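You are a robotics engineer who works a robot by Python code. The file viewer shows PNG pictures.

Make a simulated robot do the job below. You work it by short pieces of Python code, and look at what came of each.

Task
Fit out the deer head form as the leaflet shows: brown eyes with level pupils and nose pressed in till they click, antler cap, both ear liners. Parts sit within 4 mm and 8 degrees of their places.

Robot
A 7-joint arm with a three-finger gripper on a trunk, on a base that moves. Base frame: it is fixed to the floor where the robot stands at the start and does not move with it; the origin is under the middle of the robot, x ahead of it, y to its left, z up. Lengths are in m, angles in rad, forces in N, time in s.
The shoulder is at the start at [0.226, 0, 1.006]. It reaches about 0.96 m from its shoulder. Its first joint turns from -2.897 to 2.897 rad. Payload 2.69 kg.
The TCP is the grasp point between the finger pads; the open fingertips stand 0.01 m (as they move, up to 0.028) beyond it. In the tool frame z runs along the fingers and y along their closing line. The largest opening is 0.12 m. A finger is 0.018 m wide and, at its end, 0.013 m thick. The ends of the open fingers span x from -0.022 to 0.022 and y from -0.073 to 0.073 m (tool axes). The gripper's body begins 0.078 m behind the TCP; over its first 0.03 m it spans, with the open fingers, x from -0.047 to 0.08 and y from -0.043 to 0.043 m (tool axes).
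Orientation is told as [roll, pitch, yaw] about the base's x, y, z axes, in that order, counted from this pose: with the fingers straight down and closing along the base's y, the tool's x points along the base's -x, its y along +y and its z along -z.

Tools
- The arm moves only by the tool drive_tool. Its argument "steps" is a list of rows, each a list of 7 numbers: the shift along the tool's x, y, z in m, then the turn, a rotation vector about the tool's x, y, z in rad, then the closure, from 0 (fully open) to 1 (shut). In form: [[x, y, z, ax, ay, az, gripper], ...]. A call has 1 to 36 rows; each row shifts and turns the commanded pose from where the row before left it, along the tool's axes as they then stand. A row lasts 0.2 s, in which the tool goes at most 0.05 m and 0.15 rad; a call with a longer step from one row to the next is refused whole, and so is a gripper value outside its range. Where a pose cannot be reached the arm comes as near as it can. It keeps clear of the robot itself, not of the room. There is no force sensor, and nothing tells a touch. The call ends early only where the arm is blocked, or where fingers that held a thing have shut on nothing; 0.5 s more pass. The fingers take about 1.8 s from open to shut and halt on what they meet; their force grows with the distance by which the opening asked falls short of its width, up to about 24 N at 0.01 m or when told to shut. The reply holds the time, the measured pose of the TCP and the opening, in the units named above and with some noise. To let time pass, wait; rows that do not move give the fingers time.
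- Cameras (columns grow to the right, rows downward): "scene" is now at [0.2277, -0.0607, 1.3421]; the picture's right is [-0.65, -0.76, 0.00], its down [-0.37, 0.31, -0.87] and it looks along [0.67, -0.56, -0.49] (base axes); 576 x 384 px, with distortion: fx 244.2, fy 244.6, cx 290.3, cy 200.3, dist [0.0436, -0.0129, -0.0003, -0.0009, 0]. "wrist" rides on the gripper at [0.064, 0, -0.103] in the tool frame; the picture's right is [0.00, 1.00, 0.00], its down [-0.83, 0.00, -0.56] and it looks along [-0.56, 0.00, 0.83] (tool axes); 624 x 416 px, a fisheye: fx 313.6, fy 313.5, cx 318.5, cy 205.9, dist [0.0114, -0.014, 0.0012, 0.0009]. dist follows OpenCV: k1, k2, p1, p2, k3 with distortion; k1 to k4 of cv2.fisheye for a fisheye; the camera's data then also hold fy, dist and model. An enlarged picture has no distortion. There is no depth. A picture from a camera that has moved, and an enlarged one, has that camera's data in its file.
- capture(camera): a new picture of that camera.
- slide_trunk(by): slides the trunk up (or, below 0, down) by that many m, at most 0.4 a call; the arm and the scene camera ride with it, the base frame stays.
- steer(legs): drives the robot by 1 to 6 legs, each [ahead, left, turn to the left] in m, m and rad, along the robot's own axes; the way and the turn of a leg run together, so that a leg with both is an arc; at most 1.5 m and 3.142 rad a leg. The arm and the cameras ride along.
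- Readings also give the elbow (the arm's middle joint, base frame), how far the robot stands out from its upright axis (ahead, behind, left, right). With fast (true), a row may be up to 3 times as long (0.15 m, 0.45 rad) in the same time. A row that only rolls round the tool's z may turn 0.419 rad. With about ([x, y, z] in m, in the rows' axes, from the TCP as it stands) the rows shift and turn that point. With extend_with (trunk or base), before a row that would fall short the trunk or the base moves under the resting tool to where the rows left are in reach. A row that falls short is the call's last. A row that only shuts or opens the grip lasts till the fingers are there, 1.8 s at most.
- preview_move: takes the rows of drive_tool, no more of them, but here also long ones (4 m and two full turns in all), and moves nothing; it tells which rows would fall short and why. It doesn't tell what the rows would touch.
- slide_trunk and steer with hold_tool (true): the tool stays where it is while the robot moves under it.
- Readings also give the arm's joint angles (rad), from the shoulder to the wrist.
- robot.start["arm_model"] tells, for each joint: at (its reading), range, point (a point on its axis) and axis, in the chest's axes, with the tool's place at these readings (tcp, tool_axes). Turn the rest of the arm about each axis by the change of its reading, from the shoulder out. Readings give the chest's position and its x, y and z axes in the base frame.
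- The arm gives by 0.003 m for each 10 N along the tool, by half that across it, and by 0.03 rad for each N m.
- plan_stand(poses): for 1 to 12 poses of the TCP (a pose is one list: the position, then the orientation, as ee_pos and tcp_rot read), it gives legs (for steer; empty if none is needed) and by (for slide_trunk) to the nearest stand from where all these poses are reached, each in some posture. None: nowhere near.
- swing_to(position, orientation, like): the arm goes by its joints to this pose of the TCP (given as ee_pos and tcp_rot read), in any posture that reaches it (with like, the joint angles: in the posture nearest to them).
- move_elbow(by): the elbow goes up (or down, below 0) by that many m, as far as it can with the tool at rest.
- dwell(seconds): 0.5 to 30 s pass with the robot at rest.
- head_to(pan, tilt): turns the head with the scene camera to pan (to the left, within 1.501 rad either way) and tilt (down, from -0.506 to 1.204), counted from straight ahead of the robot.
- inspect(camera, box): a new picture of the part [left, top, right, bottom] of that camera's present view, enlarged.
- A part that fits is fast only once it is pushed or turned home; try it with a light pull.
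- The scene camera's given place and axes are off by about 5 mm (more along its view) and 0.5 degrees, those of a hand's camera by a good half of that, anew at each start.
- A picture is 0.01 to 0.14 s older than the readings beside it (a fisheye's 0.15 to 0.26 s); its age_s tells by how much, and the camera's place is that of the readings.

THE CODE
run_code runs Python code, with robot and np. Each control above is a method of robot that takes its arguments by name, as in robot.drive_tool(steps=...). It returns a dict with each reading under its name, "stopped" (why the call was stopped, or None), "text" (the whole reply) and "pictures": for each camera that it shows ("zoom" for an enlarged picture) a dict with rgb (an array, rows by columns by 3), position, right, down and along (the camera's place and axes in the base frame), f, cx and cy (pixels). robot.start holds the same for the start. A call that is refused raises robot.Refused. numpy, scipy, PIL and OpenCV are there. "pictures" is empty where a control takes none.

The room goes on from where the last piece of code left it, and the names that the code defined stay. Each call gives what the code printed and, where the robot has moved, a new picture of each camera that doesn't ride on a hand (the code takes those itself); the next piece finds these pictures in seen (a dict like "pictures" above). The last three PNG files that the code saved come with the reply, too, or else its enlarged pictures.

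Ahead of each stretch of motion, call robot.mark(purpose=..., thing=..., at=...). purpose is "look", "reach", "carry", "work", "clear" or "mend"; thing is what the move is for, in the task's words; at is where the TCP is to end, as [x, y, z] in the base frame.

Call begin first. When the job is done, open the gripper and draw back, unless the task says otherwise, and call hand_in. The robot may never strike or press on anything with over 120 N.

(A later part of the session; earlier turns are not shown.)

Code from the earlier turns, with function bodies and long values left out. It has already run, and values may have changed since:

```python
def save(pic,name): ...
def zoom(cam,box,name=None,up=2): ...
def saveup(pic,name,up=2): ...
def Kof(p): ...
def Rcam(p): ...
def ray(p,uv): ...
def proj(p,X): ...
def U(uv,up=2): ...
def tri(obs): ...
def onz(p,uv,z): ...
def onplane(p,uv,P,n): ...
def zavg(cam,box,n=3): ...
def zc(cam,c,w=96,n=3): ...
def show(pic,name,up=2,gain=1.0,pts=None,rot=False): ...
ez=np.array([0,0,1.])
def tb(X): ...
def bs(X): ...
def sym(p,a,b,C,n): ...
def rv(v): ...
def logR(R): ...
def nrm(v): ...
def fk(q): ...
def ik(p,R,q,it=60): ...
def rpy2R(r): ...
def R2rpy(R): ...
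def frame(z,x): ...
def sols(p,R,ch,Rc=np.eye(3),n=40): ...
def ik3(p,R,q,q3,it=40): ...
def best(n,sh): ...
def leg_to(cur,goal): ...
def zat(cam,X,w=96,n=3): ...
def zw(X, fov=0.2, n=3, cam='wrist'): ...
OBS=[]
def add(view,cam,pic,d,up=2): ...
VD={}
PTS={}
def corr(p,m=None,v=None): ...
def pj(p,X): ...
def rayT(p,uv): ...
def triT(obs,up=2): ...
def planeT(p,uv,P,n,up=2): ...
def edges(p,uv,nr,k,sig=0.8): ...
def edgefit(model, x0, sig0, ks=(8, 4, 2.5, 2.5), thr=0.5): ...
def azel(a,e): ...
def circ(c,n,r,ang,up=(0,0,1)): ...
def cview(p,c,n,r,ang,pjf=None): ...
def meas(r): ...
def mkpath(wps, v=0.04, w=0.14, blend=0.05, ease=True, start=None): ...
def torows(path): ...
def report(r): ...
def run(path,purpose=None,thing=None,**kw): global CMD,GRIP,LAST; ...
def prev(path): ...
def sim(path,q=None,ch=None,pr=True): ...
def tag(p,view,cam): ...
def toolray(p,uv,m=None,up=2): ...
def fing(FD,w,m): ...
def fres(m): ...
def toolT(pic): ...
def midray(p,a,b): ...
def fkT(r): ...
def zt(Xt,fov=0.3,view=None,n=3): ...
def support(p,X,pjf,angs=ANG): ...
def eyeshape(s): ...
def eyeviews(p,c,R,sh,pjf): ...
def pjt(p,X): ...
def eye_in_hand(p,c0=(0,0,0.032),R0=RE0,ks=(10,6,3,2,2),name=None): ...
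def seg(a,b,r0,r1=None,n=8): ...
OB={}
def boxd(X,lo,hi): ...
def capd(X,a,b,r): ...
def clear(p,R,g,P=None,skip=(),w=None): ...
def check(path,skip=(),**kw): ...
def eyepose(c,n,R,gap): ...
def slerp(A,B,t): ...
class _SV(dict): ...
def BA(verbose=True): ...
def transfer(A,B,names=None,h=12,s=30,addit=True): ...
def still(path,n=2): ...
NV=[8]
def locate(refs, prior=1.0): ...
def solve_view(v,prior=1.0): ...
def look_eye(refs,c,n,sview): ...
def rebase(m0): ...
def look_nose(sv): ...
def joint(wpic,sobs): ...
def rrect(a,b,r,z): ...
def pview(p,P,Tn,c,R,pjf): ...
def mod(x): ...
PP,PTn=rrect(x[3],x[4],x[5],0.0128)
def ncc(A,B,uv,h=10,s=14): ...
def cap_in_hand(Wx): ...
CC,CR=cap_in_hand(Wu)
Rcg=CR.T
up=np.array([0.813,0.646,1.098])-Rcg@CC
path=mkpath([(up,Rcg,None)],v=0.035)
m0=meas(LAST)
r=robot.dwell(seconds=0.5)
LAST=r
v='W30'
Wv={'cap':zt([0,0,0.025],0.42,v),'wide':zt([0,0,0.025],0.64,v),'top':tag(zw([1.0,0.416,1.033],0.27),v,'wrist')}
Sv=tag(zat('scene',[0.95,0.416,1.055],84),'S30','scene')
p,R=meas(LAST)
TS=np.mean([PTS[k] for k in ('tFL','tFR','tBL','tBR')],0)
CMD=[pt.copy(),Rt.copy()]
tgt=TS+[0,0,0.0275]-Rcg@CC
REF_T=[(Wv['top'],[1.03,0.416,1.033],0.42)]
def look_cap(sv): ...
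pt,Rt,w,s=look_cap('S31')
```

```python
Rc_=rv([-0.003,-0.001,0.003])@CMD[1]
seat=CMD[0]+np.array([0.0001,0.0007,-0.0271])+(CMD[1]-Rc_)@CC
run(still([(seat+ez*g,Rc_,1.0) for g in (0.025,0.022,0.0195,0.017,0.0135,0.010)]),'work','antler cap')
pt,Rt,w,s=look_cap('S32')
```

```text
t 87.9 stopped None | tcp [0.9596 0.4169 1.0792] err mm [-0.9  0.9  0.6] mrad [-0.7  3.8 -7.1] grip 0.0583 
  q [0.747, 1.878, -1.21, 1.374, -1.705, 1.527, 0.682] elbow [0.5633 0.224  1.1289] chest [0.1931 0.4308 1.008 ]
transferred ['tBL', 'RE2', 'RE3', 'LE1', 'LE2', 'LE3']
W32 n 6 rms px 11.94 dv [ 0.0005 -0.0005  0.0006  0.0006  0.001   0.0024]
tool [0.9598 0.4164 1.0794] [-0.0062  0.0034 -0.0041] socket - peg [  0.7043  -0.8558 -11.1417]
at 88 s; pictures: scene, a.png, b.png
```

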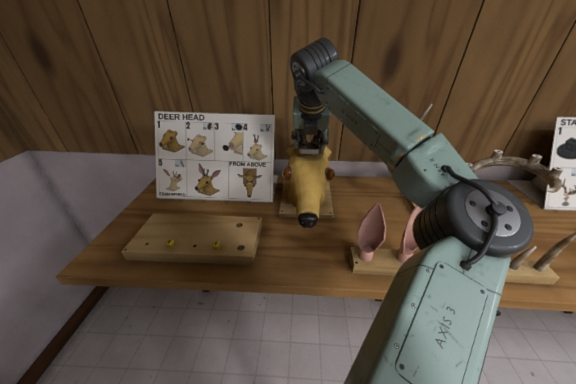

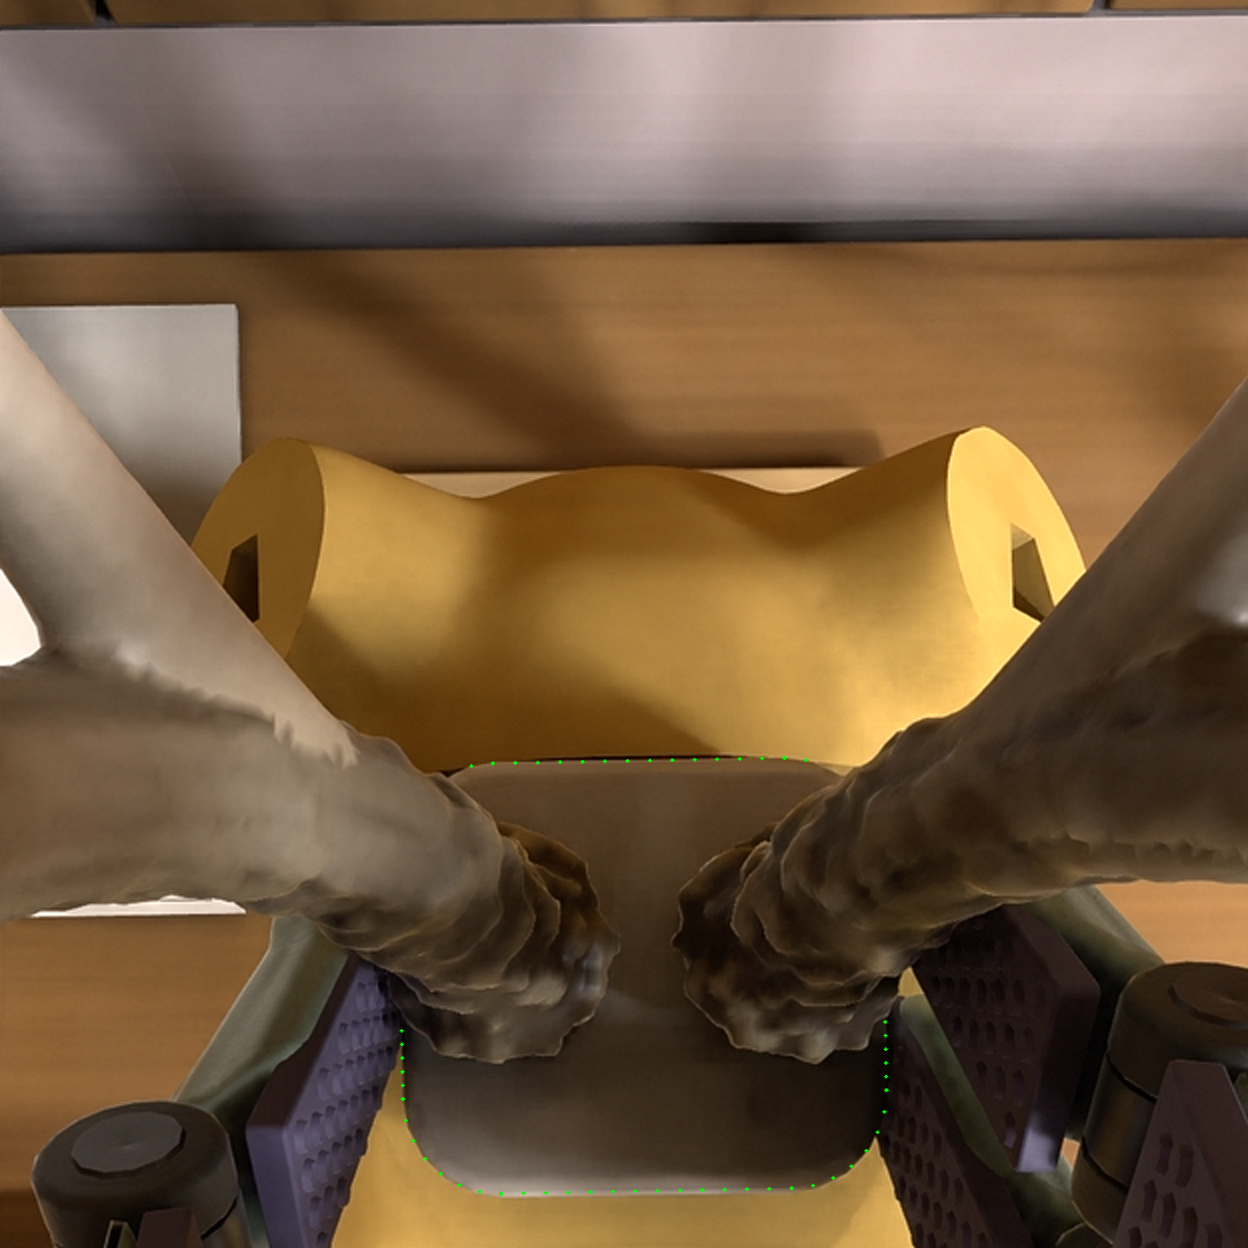

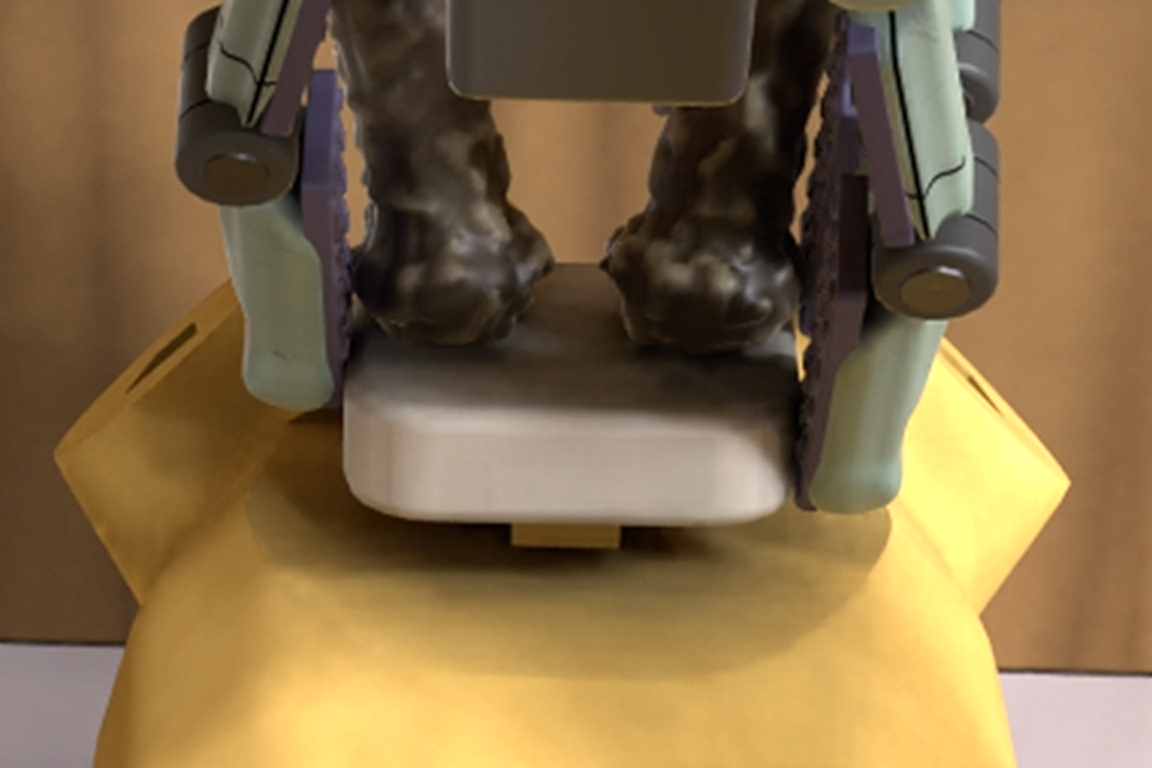

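```python
OBS[:]=[o for o in OBS if o[0] not in ('W32',)]
seat=seat+[0.0004,-0.0004,-0.0008]
run(still([(seat+ez*g,CMD[1],1.0) for g in (0.007,0.0035,0.0005,-0.002,-0.004)]),'work','antler cap')
pt,Rt,w,s=look_cap('S33')
```

```text
t 89.4 stopped None | tcp [0.9605 0.4163 1.0681] err mm [-0.4  0.7  4.3] mrad [-5.  -8.1 -3.9] grip 0.0583 
  q [0.761, 1.861, -1.22, 1.407, -1.721, 1.506, 0.695] elbow [0.5649 0.2192 1.1227] chest [0.1926 0.4307 1.0082]
transferred ['tBL', 'RE2', 'RE3', 'LE1', 'LE2', 'LE3']
W33 n 6 rms px 11.61 dv [ 0.0008  0.0008  0.0006 -0.0002  0.0013  0.002 ]
tool [0.9597 0.416  1.0687] [-0.0108 -0.0086  0.0001] socket - peg [ 0.4577 -0.3607 -0.5906]
at 89 s; pictures: scene, a.png, b.png
```

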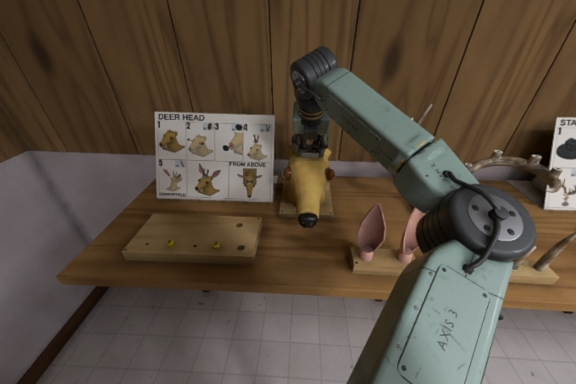

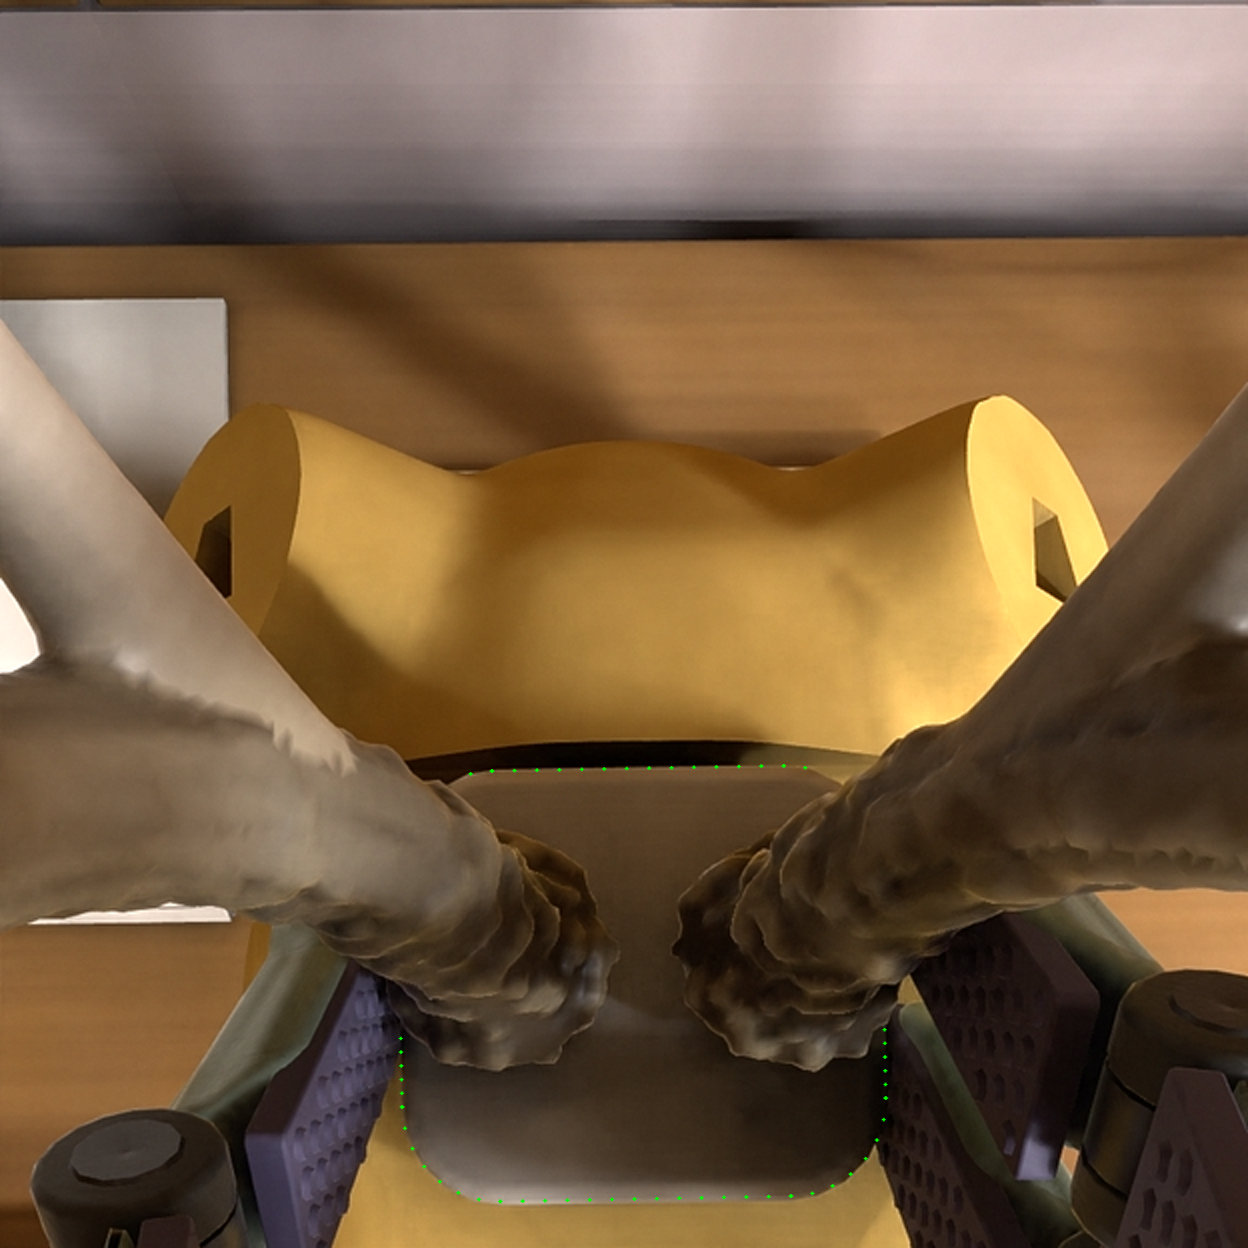

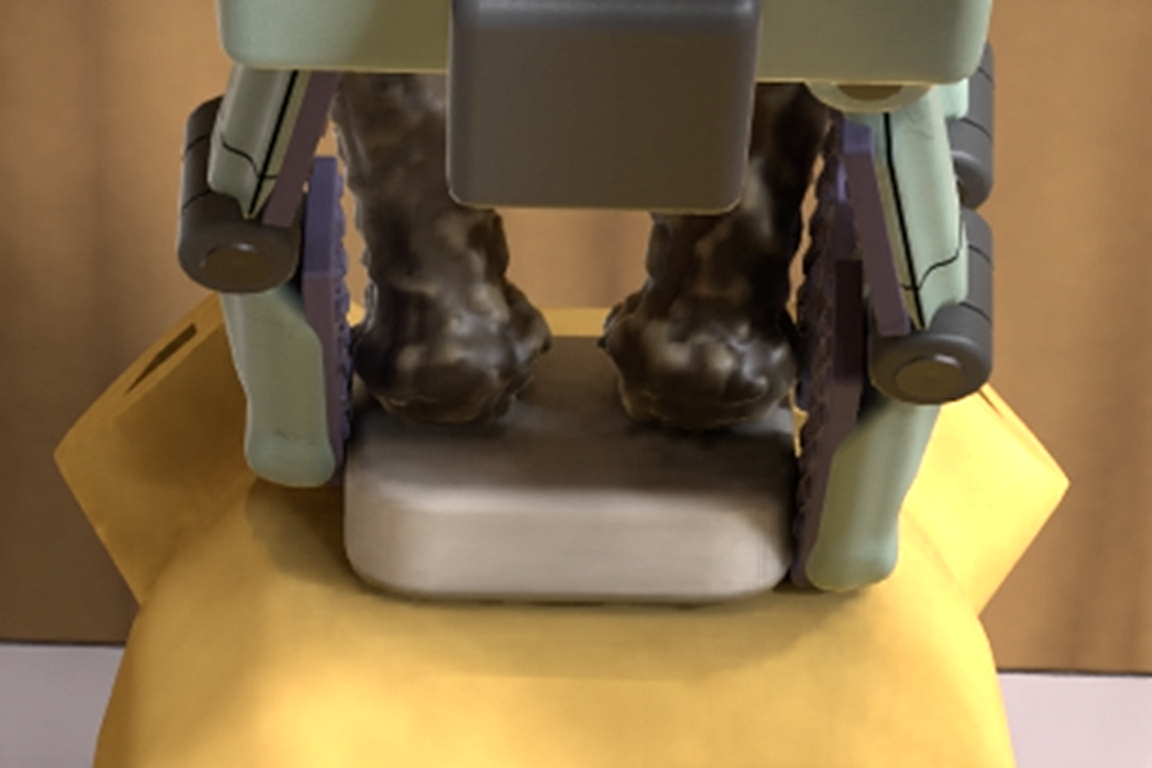

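```python
OBS[:]=[o for o in OBS if o[0] not in ('W33',)]
run(still([(seat+ez*g,CMD[1],1.0) for g in (-0.0055,-0.002,0.001,0.003)]),'work','antler cap')
pt,Rt,w,s=look_cap('S34')
```

```text
t 90.7 stopped None | tcp [0.9611 0.416  1.0707] err mm [ 0.3  0.4 -0.1] mrad [ 5.9  0.7 -5.7] grip 0.0583 
  q [0.757, 1.862, -1.215, 1.393, -1.709, 1.513, 0.689] elbow [0.5664 0.2214 1.1231] chest [0.1931 0.4308 1.0079]
transferred ['RE2', 'RE3', 'LE1', 'LE2', 'LE3']
W34 n 5 rms px 0.55 dv [ 0.0002 -0.0002  0.0017 -0.     -0.0003  0.0005]
tool [0.9602 0.4153 1.0705] [ 0.0001  0.0002 -0.    ] socket - peg [ 0.2534  0.0208 -2.3039]
at 91 s; pictures: scene, a.png, b.png
```

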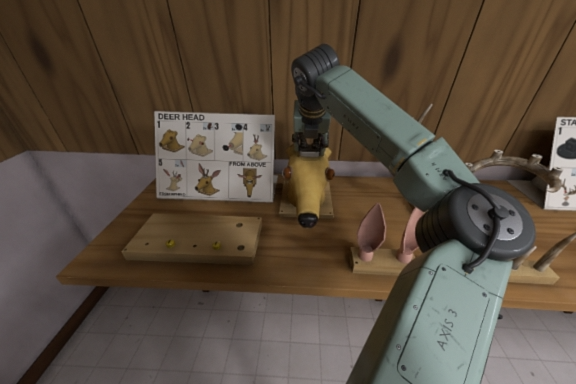

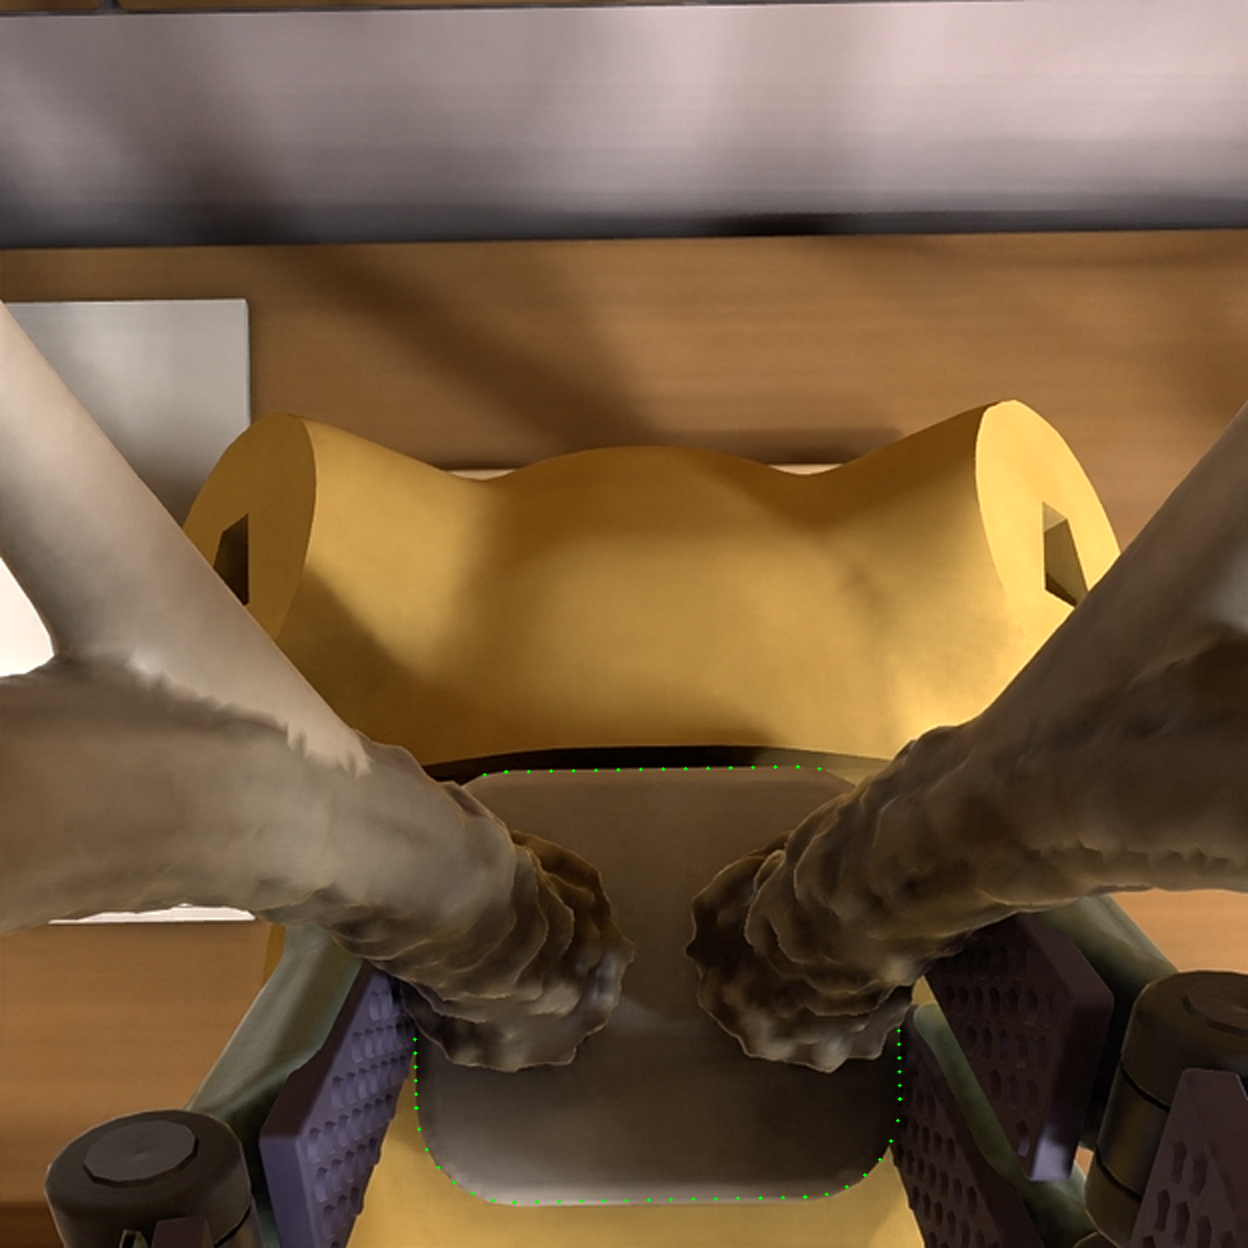

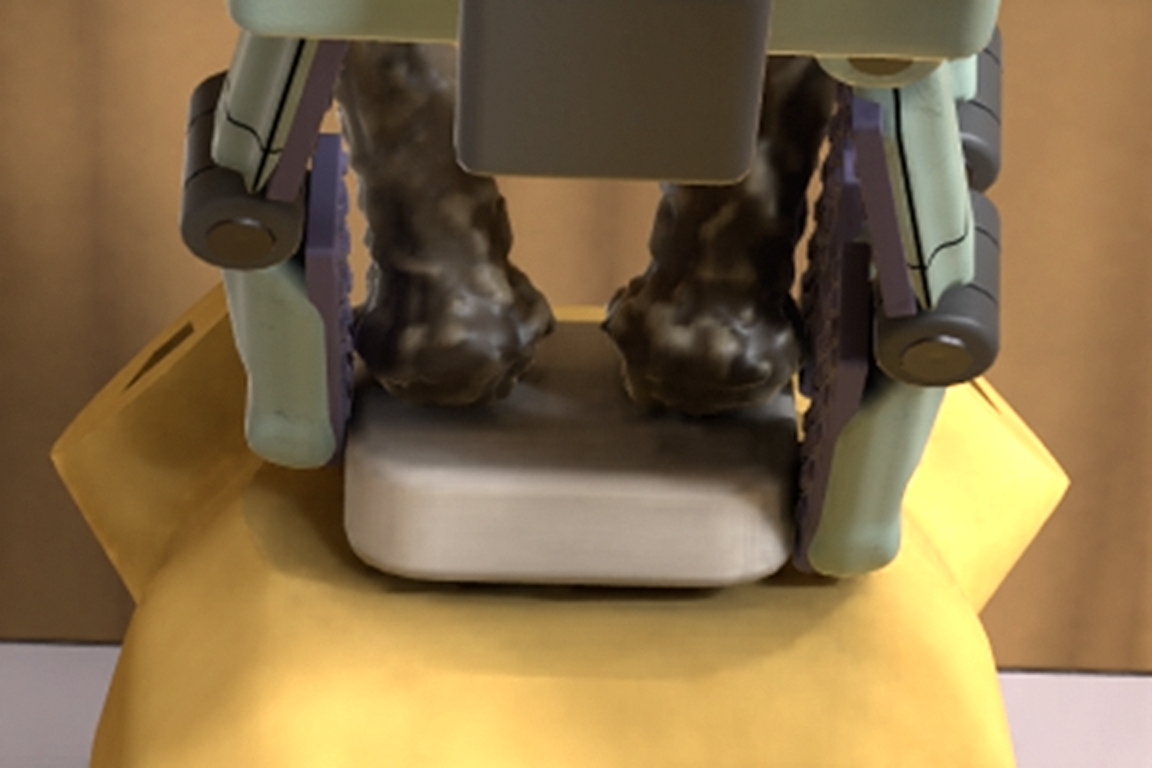

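```python
p1=CMD[0]-ez*0.0011
run([(p1,CMD[1],1.0),(p1,CMD[1],0.46),(p1,CMD[1],0.46),(p1,CMD[1],1.0)],'mend','antler cap')
pt,Rt,w,s=look_cap('S35'); z1=pt[2]
run(still([(p1+ez*g,CMD[1],1.0) for g in (-0.002,-0.004,-0.0058)]),'work','antler cap')
pt,Rt,w,s=look_cap('S36')
```

```text
t 92.2 stopped None | tcp [0.9607 0.4154 1.0694] err mm [-0.2 -0.3 -0.3] mrad [ 3.4 -0.2 -6.4] grip 0.0583 
  q [0.757, 1.862, -1.216, 1.396, -1.712, 1.511, 0.689] elbow [0.5664 0.2214 1.1231] chest [0.1929 0.4307 1.008 ]
transferred ['RE2', 'RE3', 'LE1', 'LE2', 'LE3']
W35 n 5 rms px 0.49 dv [-0.     -0.0006  0.0008  0.0003 -0.001   0.0019]
tool [0.9603 0.4156 1.0699] [-0.0024 -0.0005 -0.001 ] socket - peg [ 0.0969 -0.1815 -1.7081]
t 93.3 stopped None | tcp [0.9605 0.4154 1.0692] err mm [-0.4 -0.3  5.3] mrad [ 6.6 -5.3 -8.1] grip 0.0583 
  q [0.761, 1.859, -1.216, 1.401, -1.716, 1.506, 0.696] elbow [0.562  0.2169 1.1205] chest [0.1916 0.4296 1.0076]
transferred ['tBL', 'RE2', 'RE3', 'LE1', 'LE2', 'LE3']
W36 n 6 rms px 11.79 dv [ 0.0005  0.0008  0.0006 -0.0001  0.0009  0.0038]
tool [0.9599 0.4155 1.0704] [ 0.0001 -0.0038 -0.0025] socket - peg [ 0.367  -0.226  -2.2359]
at 93 s; pictures: scene, a.png, b.png
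```

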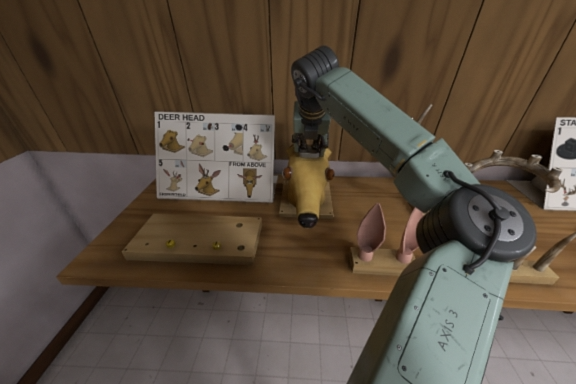

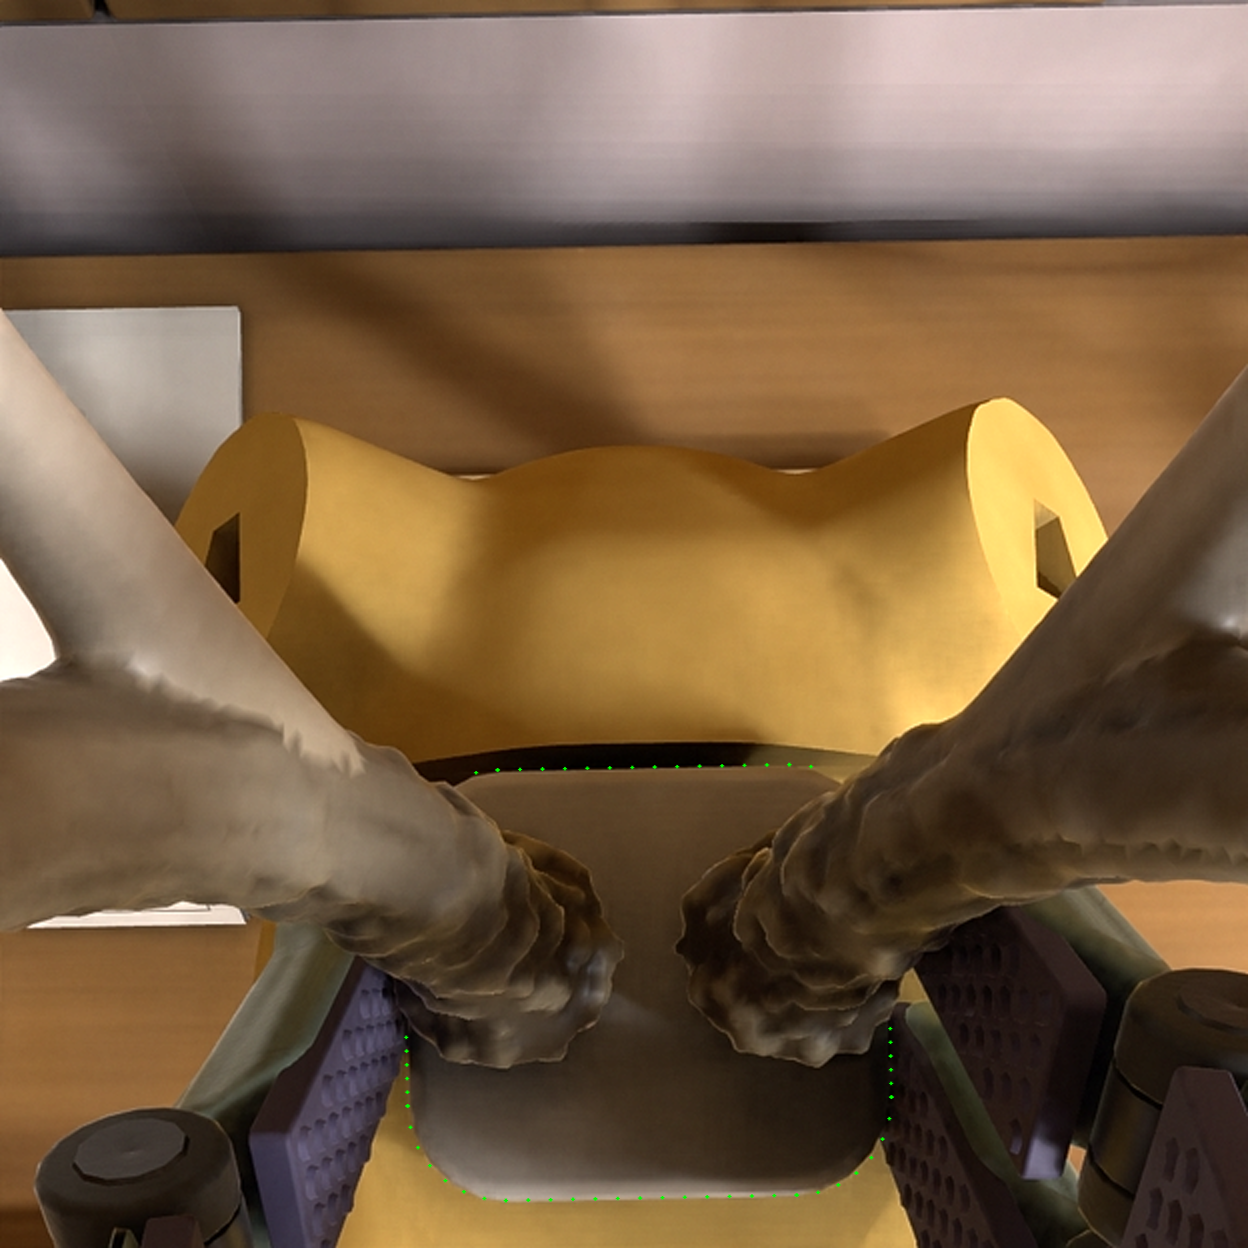

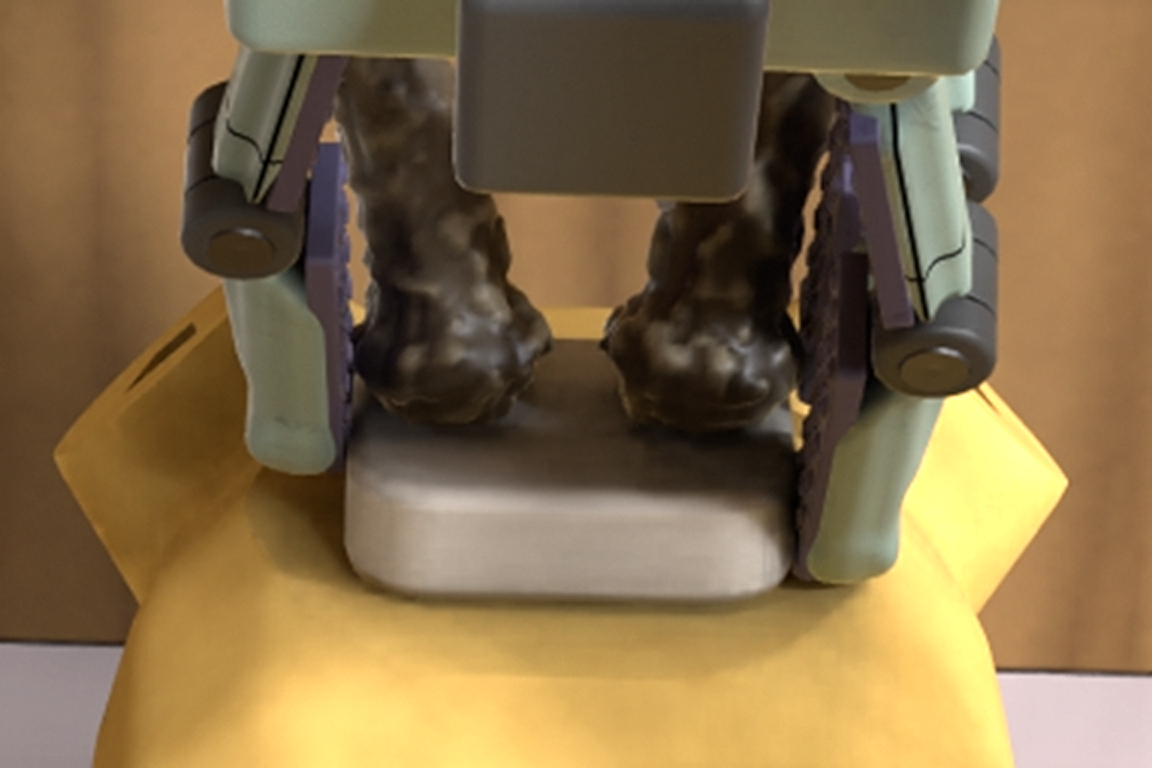

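```python
OBS[:]=[o for o in OBS if o[0] not in ('W36',)]
R=CMD[1].copy()
s0=zat('scene',TS+[0,0,0.015],52); show(s0,'a.png',gain=1.7)
path=[(p1+[0,0,-0.003],R,1.0),(p1.copy(),R,1.0),(p1+[0,0,0.0025],R,1.0)]
r=run(still(path),'work','antler cap')
s1=zat('scene',TS+[0,0,0.015],52); show(s1,'b.png',gain=1.7)
w=zw(TS,0.35); show(w,'c.png',gain=2.0); print(toolT(w)[0]-p1)
```

```text
t 94.4 stopped None | tcp [0.9597 0.4175 1.0721] err mm [-1.2  1.8 -0.1] mrad [-4.1  0.9 -6.3] grip 0.0583 
  q [0.754, 1.869, -1.22, 1.391, -1.71, 1.517, 0.688] elbow [0.566  0.2247 1.1214] chest [0.1924 0.4302 1.0072]
[0.001  0.0012 0.0024]
at 94 s; pictures: scene, a.png, b.png, c.png
```

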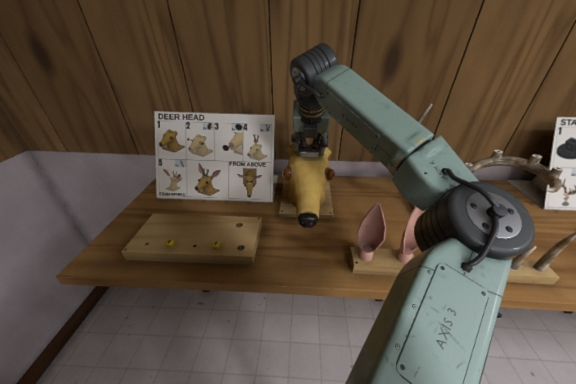

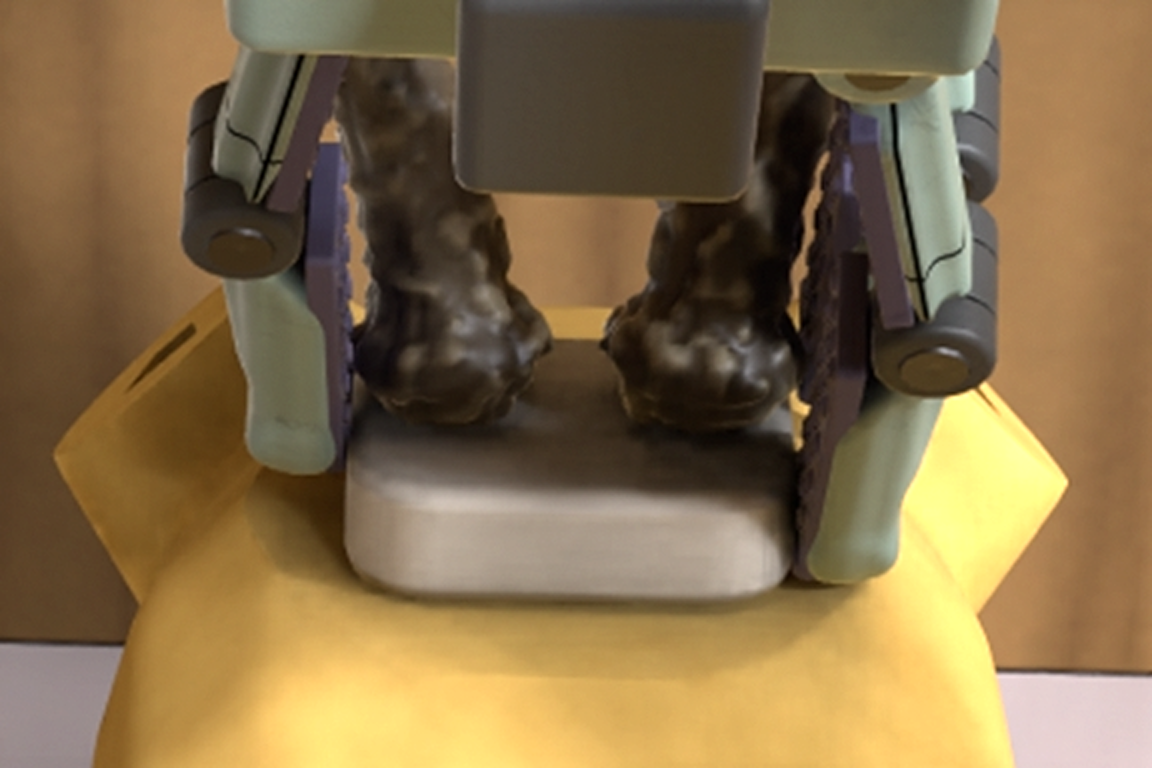

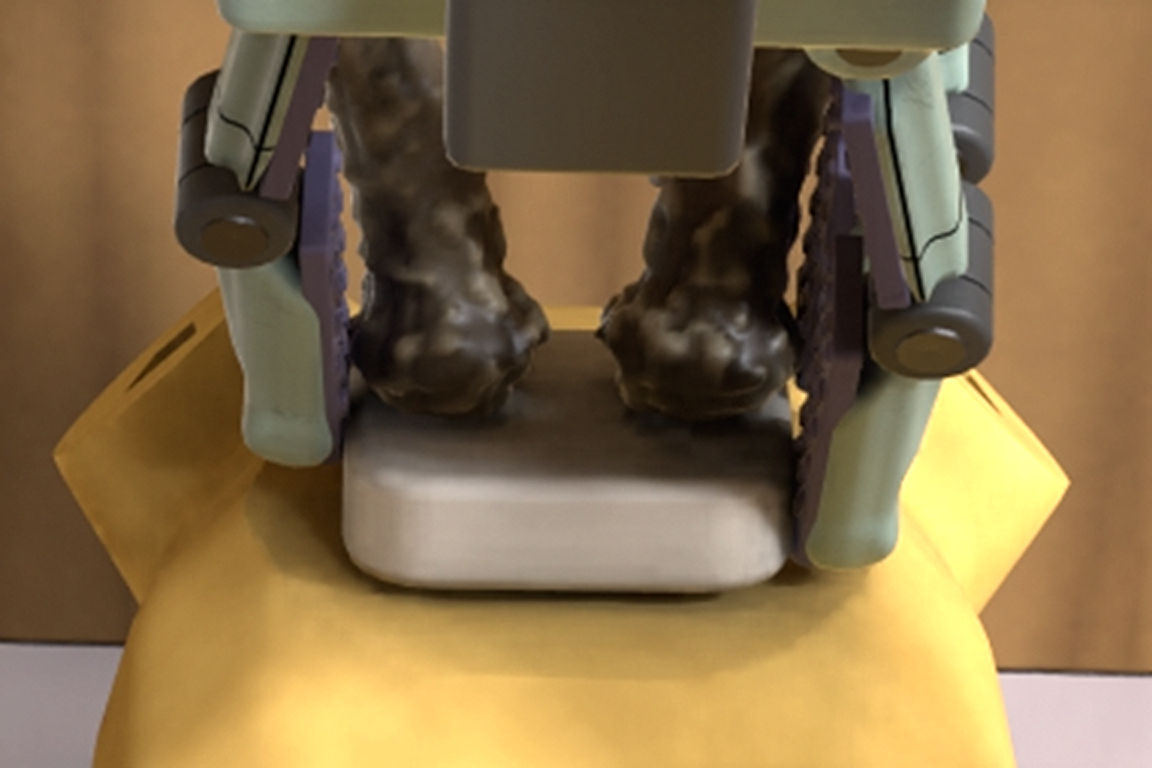

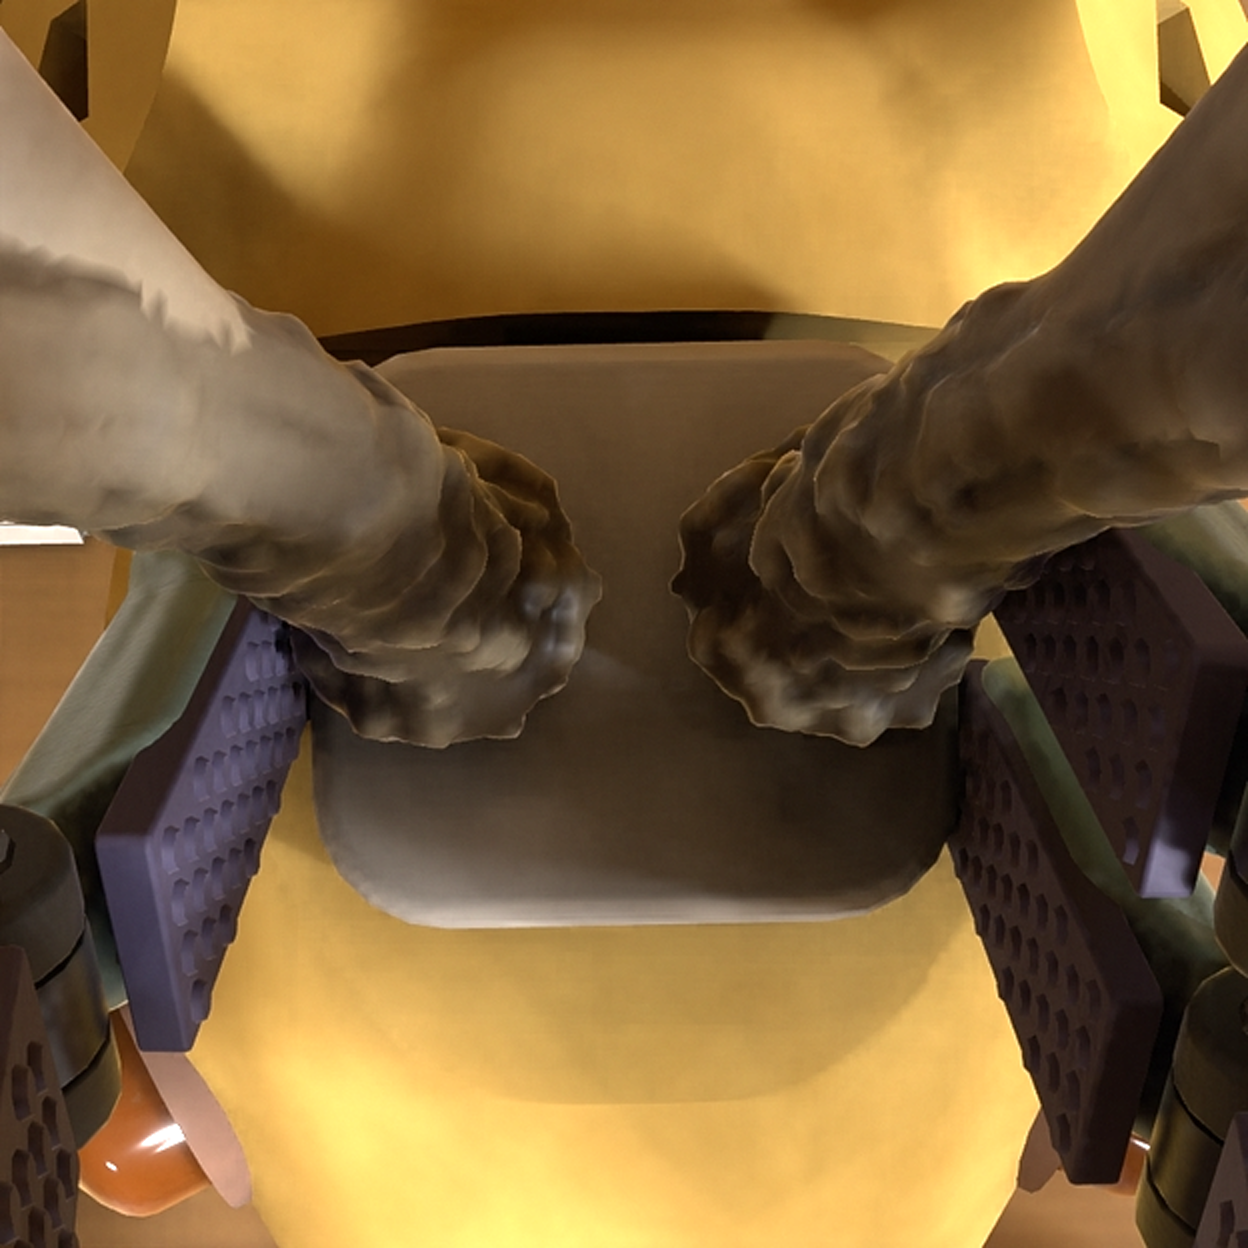

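```python
a=zavg('scene',[205,115,277,163],3); show(a,'a.png',gain=1.5)
b=zavg('scene',[150,152,228,204],3); show(b,'b.png',gain=1.5)
c=zavg('scene',[200,152,278,204],3); show(c,'c.png',gain=1.5)
```

```text
at 94 s; pictures: a.png, b.png, c.png
```

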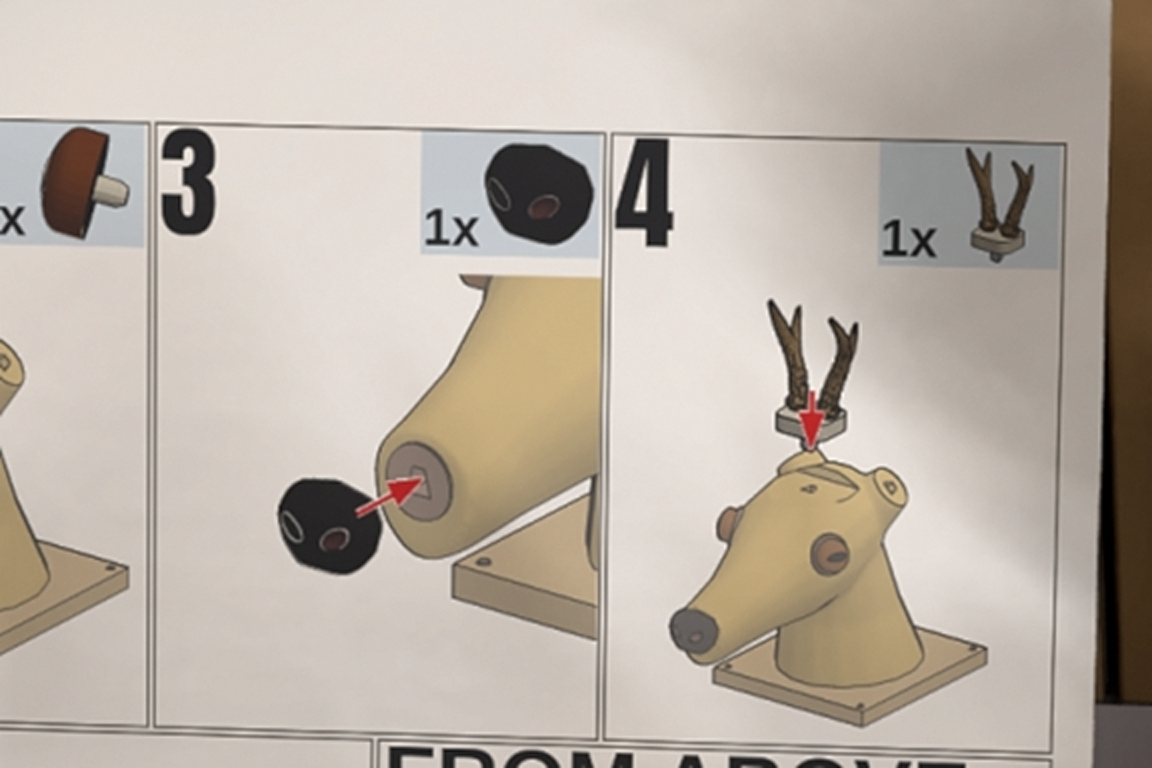

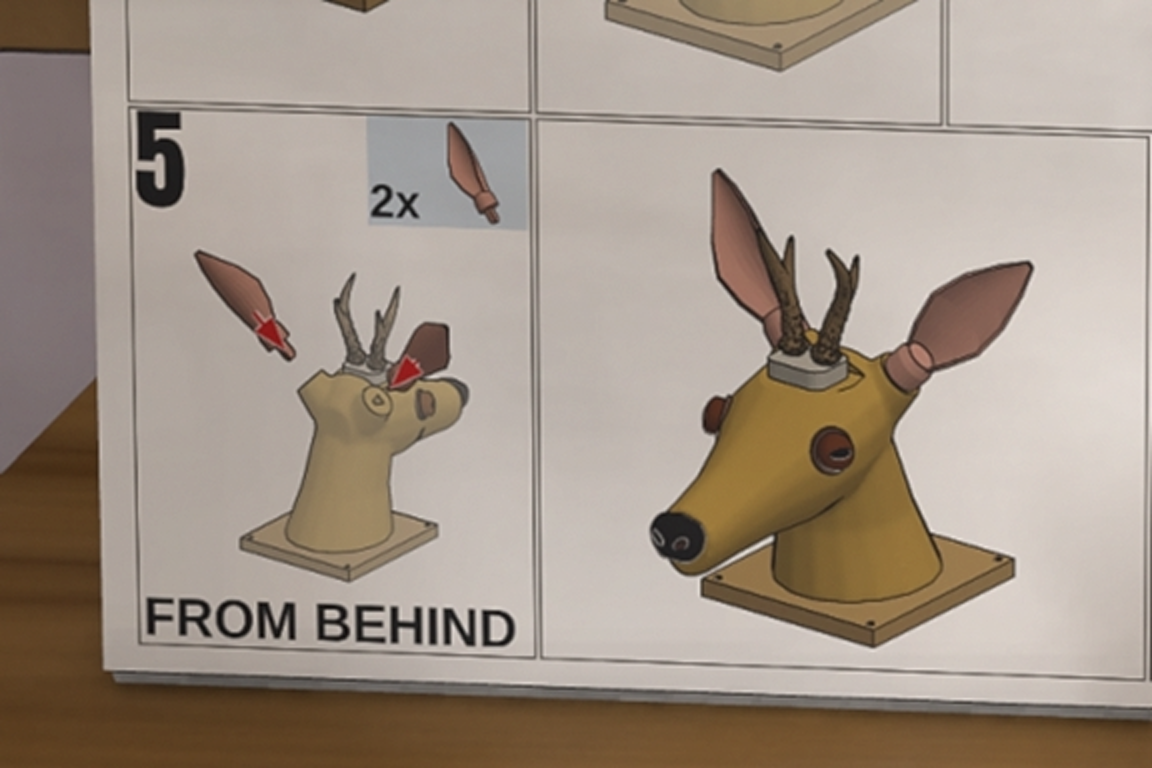

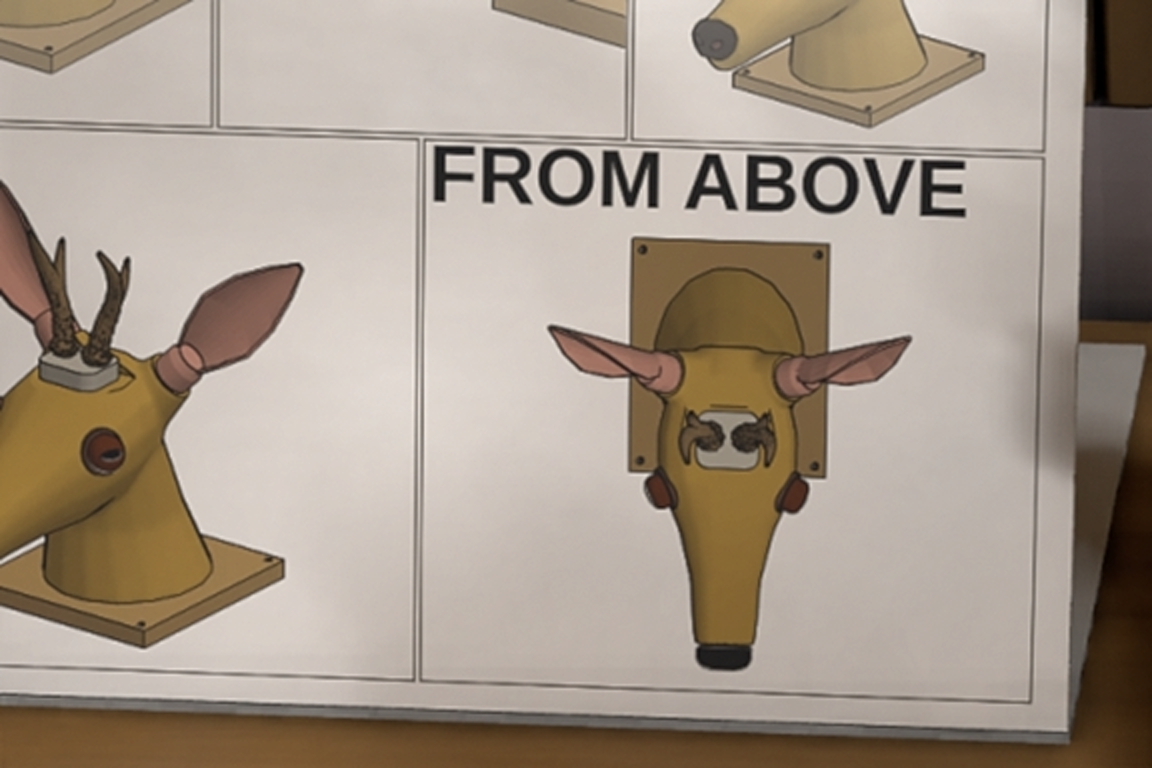

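```python
R=CMD[1].copy()
r=run([(p1.copy(),R,1.0),(p1+[0,0,-0.001],R,1.0)],'work','antler cap')
r=run([(CMD[0].copy(),R,0.42)],'clear','antler cap')
s1=zat('scene',TS+[0,0,0.015],52); show(s1,'a.png',gain=1.7)
w=zw(TS,0.6); show(w,'b.png',gain=2.0); print(toolT(w)[0]-p1)
print({k:(np.shape(v)) for k,v in OB.items()})
```

```text
t 95.1 stopped None | tcp [0.9603 0.4172 1.0698] err mm [-0.5  1.5  1.1] mrad [-2.5 -2.1 -6.2] grip 0.0583 
  q [0.759, 1.864, -1.22, 1.4, -1.714, 1.51, 0.693] elbow [0.5615 0.2193 1.1218] chest [0.1923 0.4302 1.0074]
t 95.8 stopped None | tcp [0.9609 0.4175 1.0689] err mm [0.  1.8 0.2] mrad [-2.5 -2.1 -6.2] grip 0.0697 
  q [0.759, 1.862, -1.22, 1.401, -1.716, 1.508, 0.695] elbow [0.5615 0.2193 1.1218] chest [0.1924 0.4303 1.0073]
[ 0.0001  0.0017 -0.0004]
{'big': (48, 4), 'leaf': (280, 4), 'ant': (48, 4), 'earA': (32, 4), 'earB': (32, 4), 'head': (34, 4)}
at 96 s; pictures: scene, a.png, b.png
```

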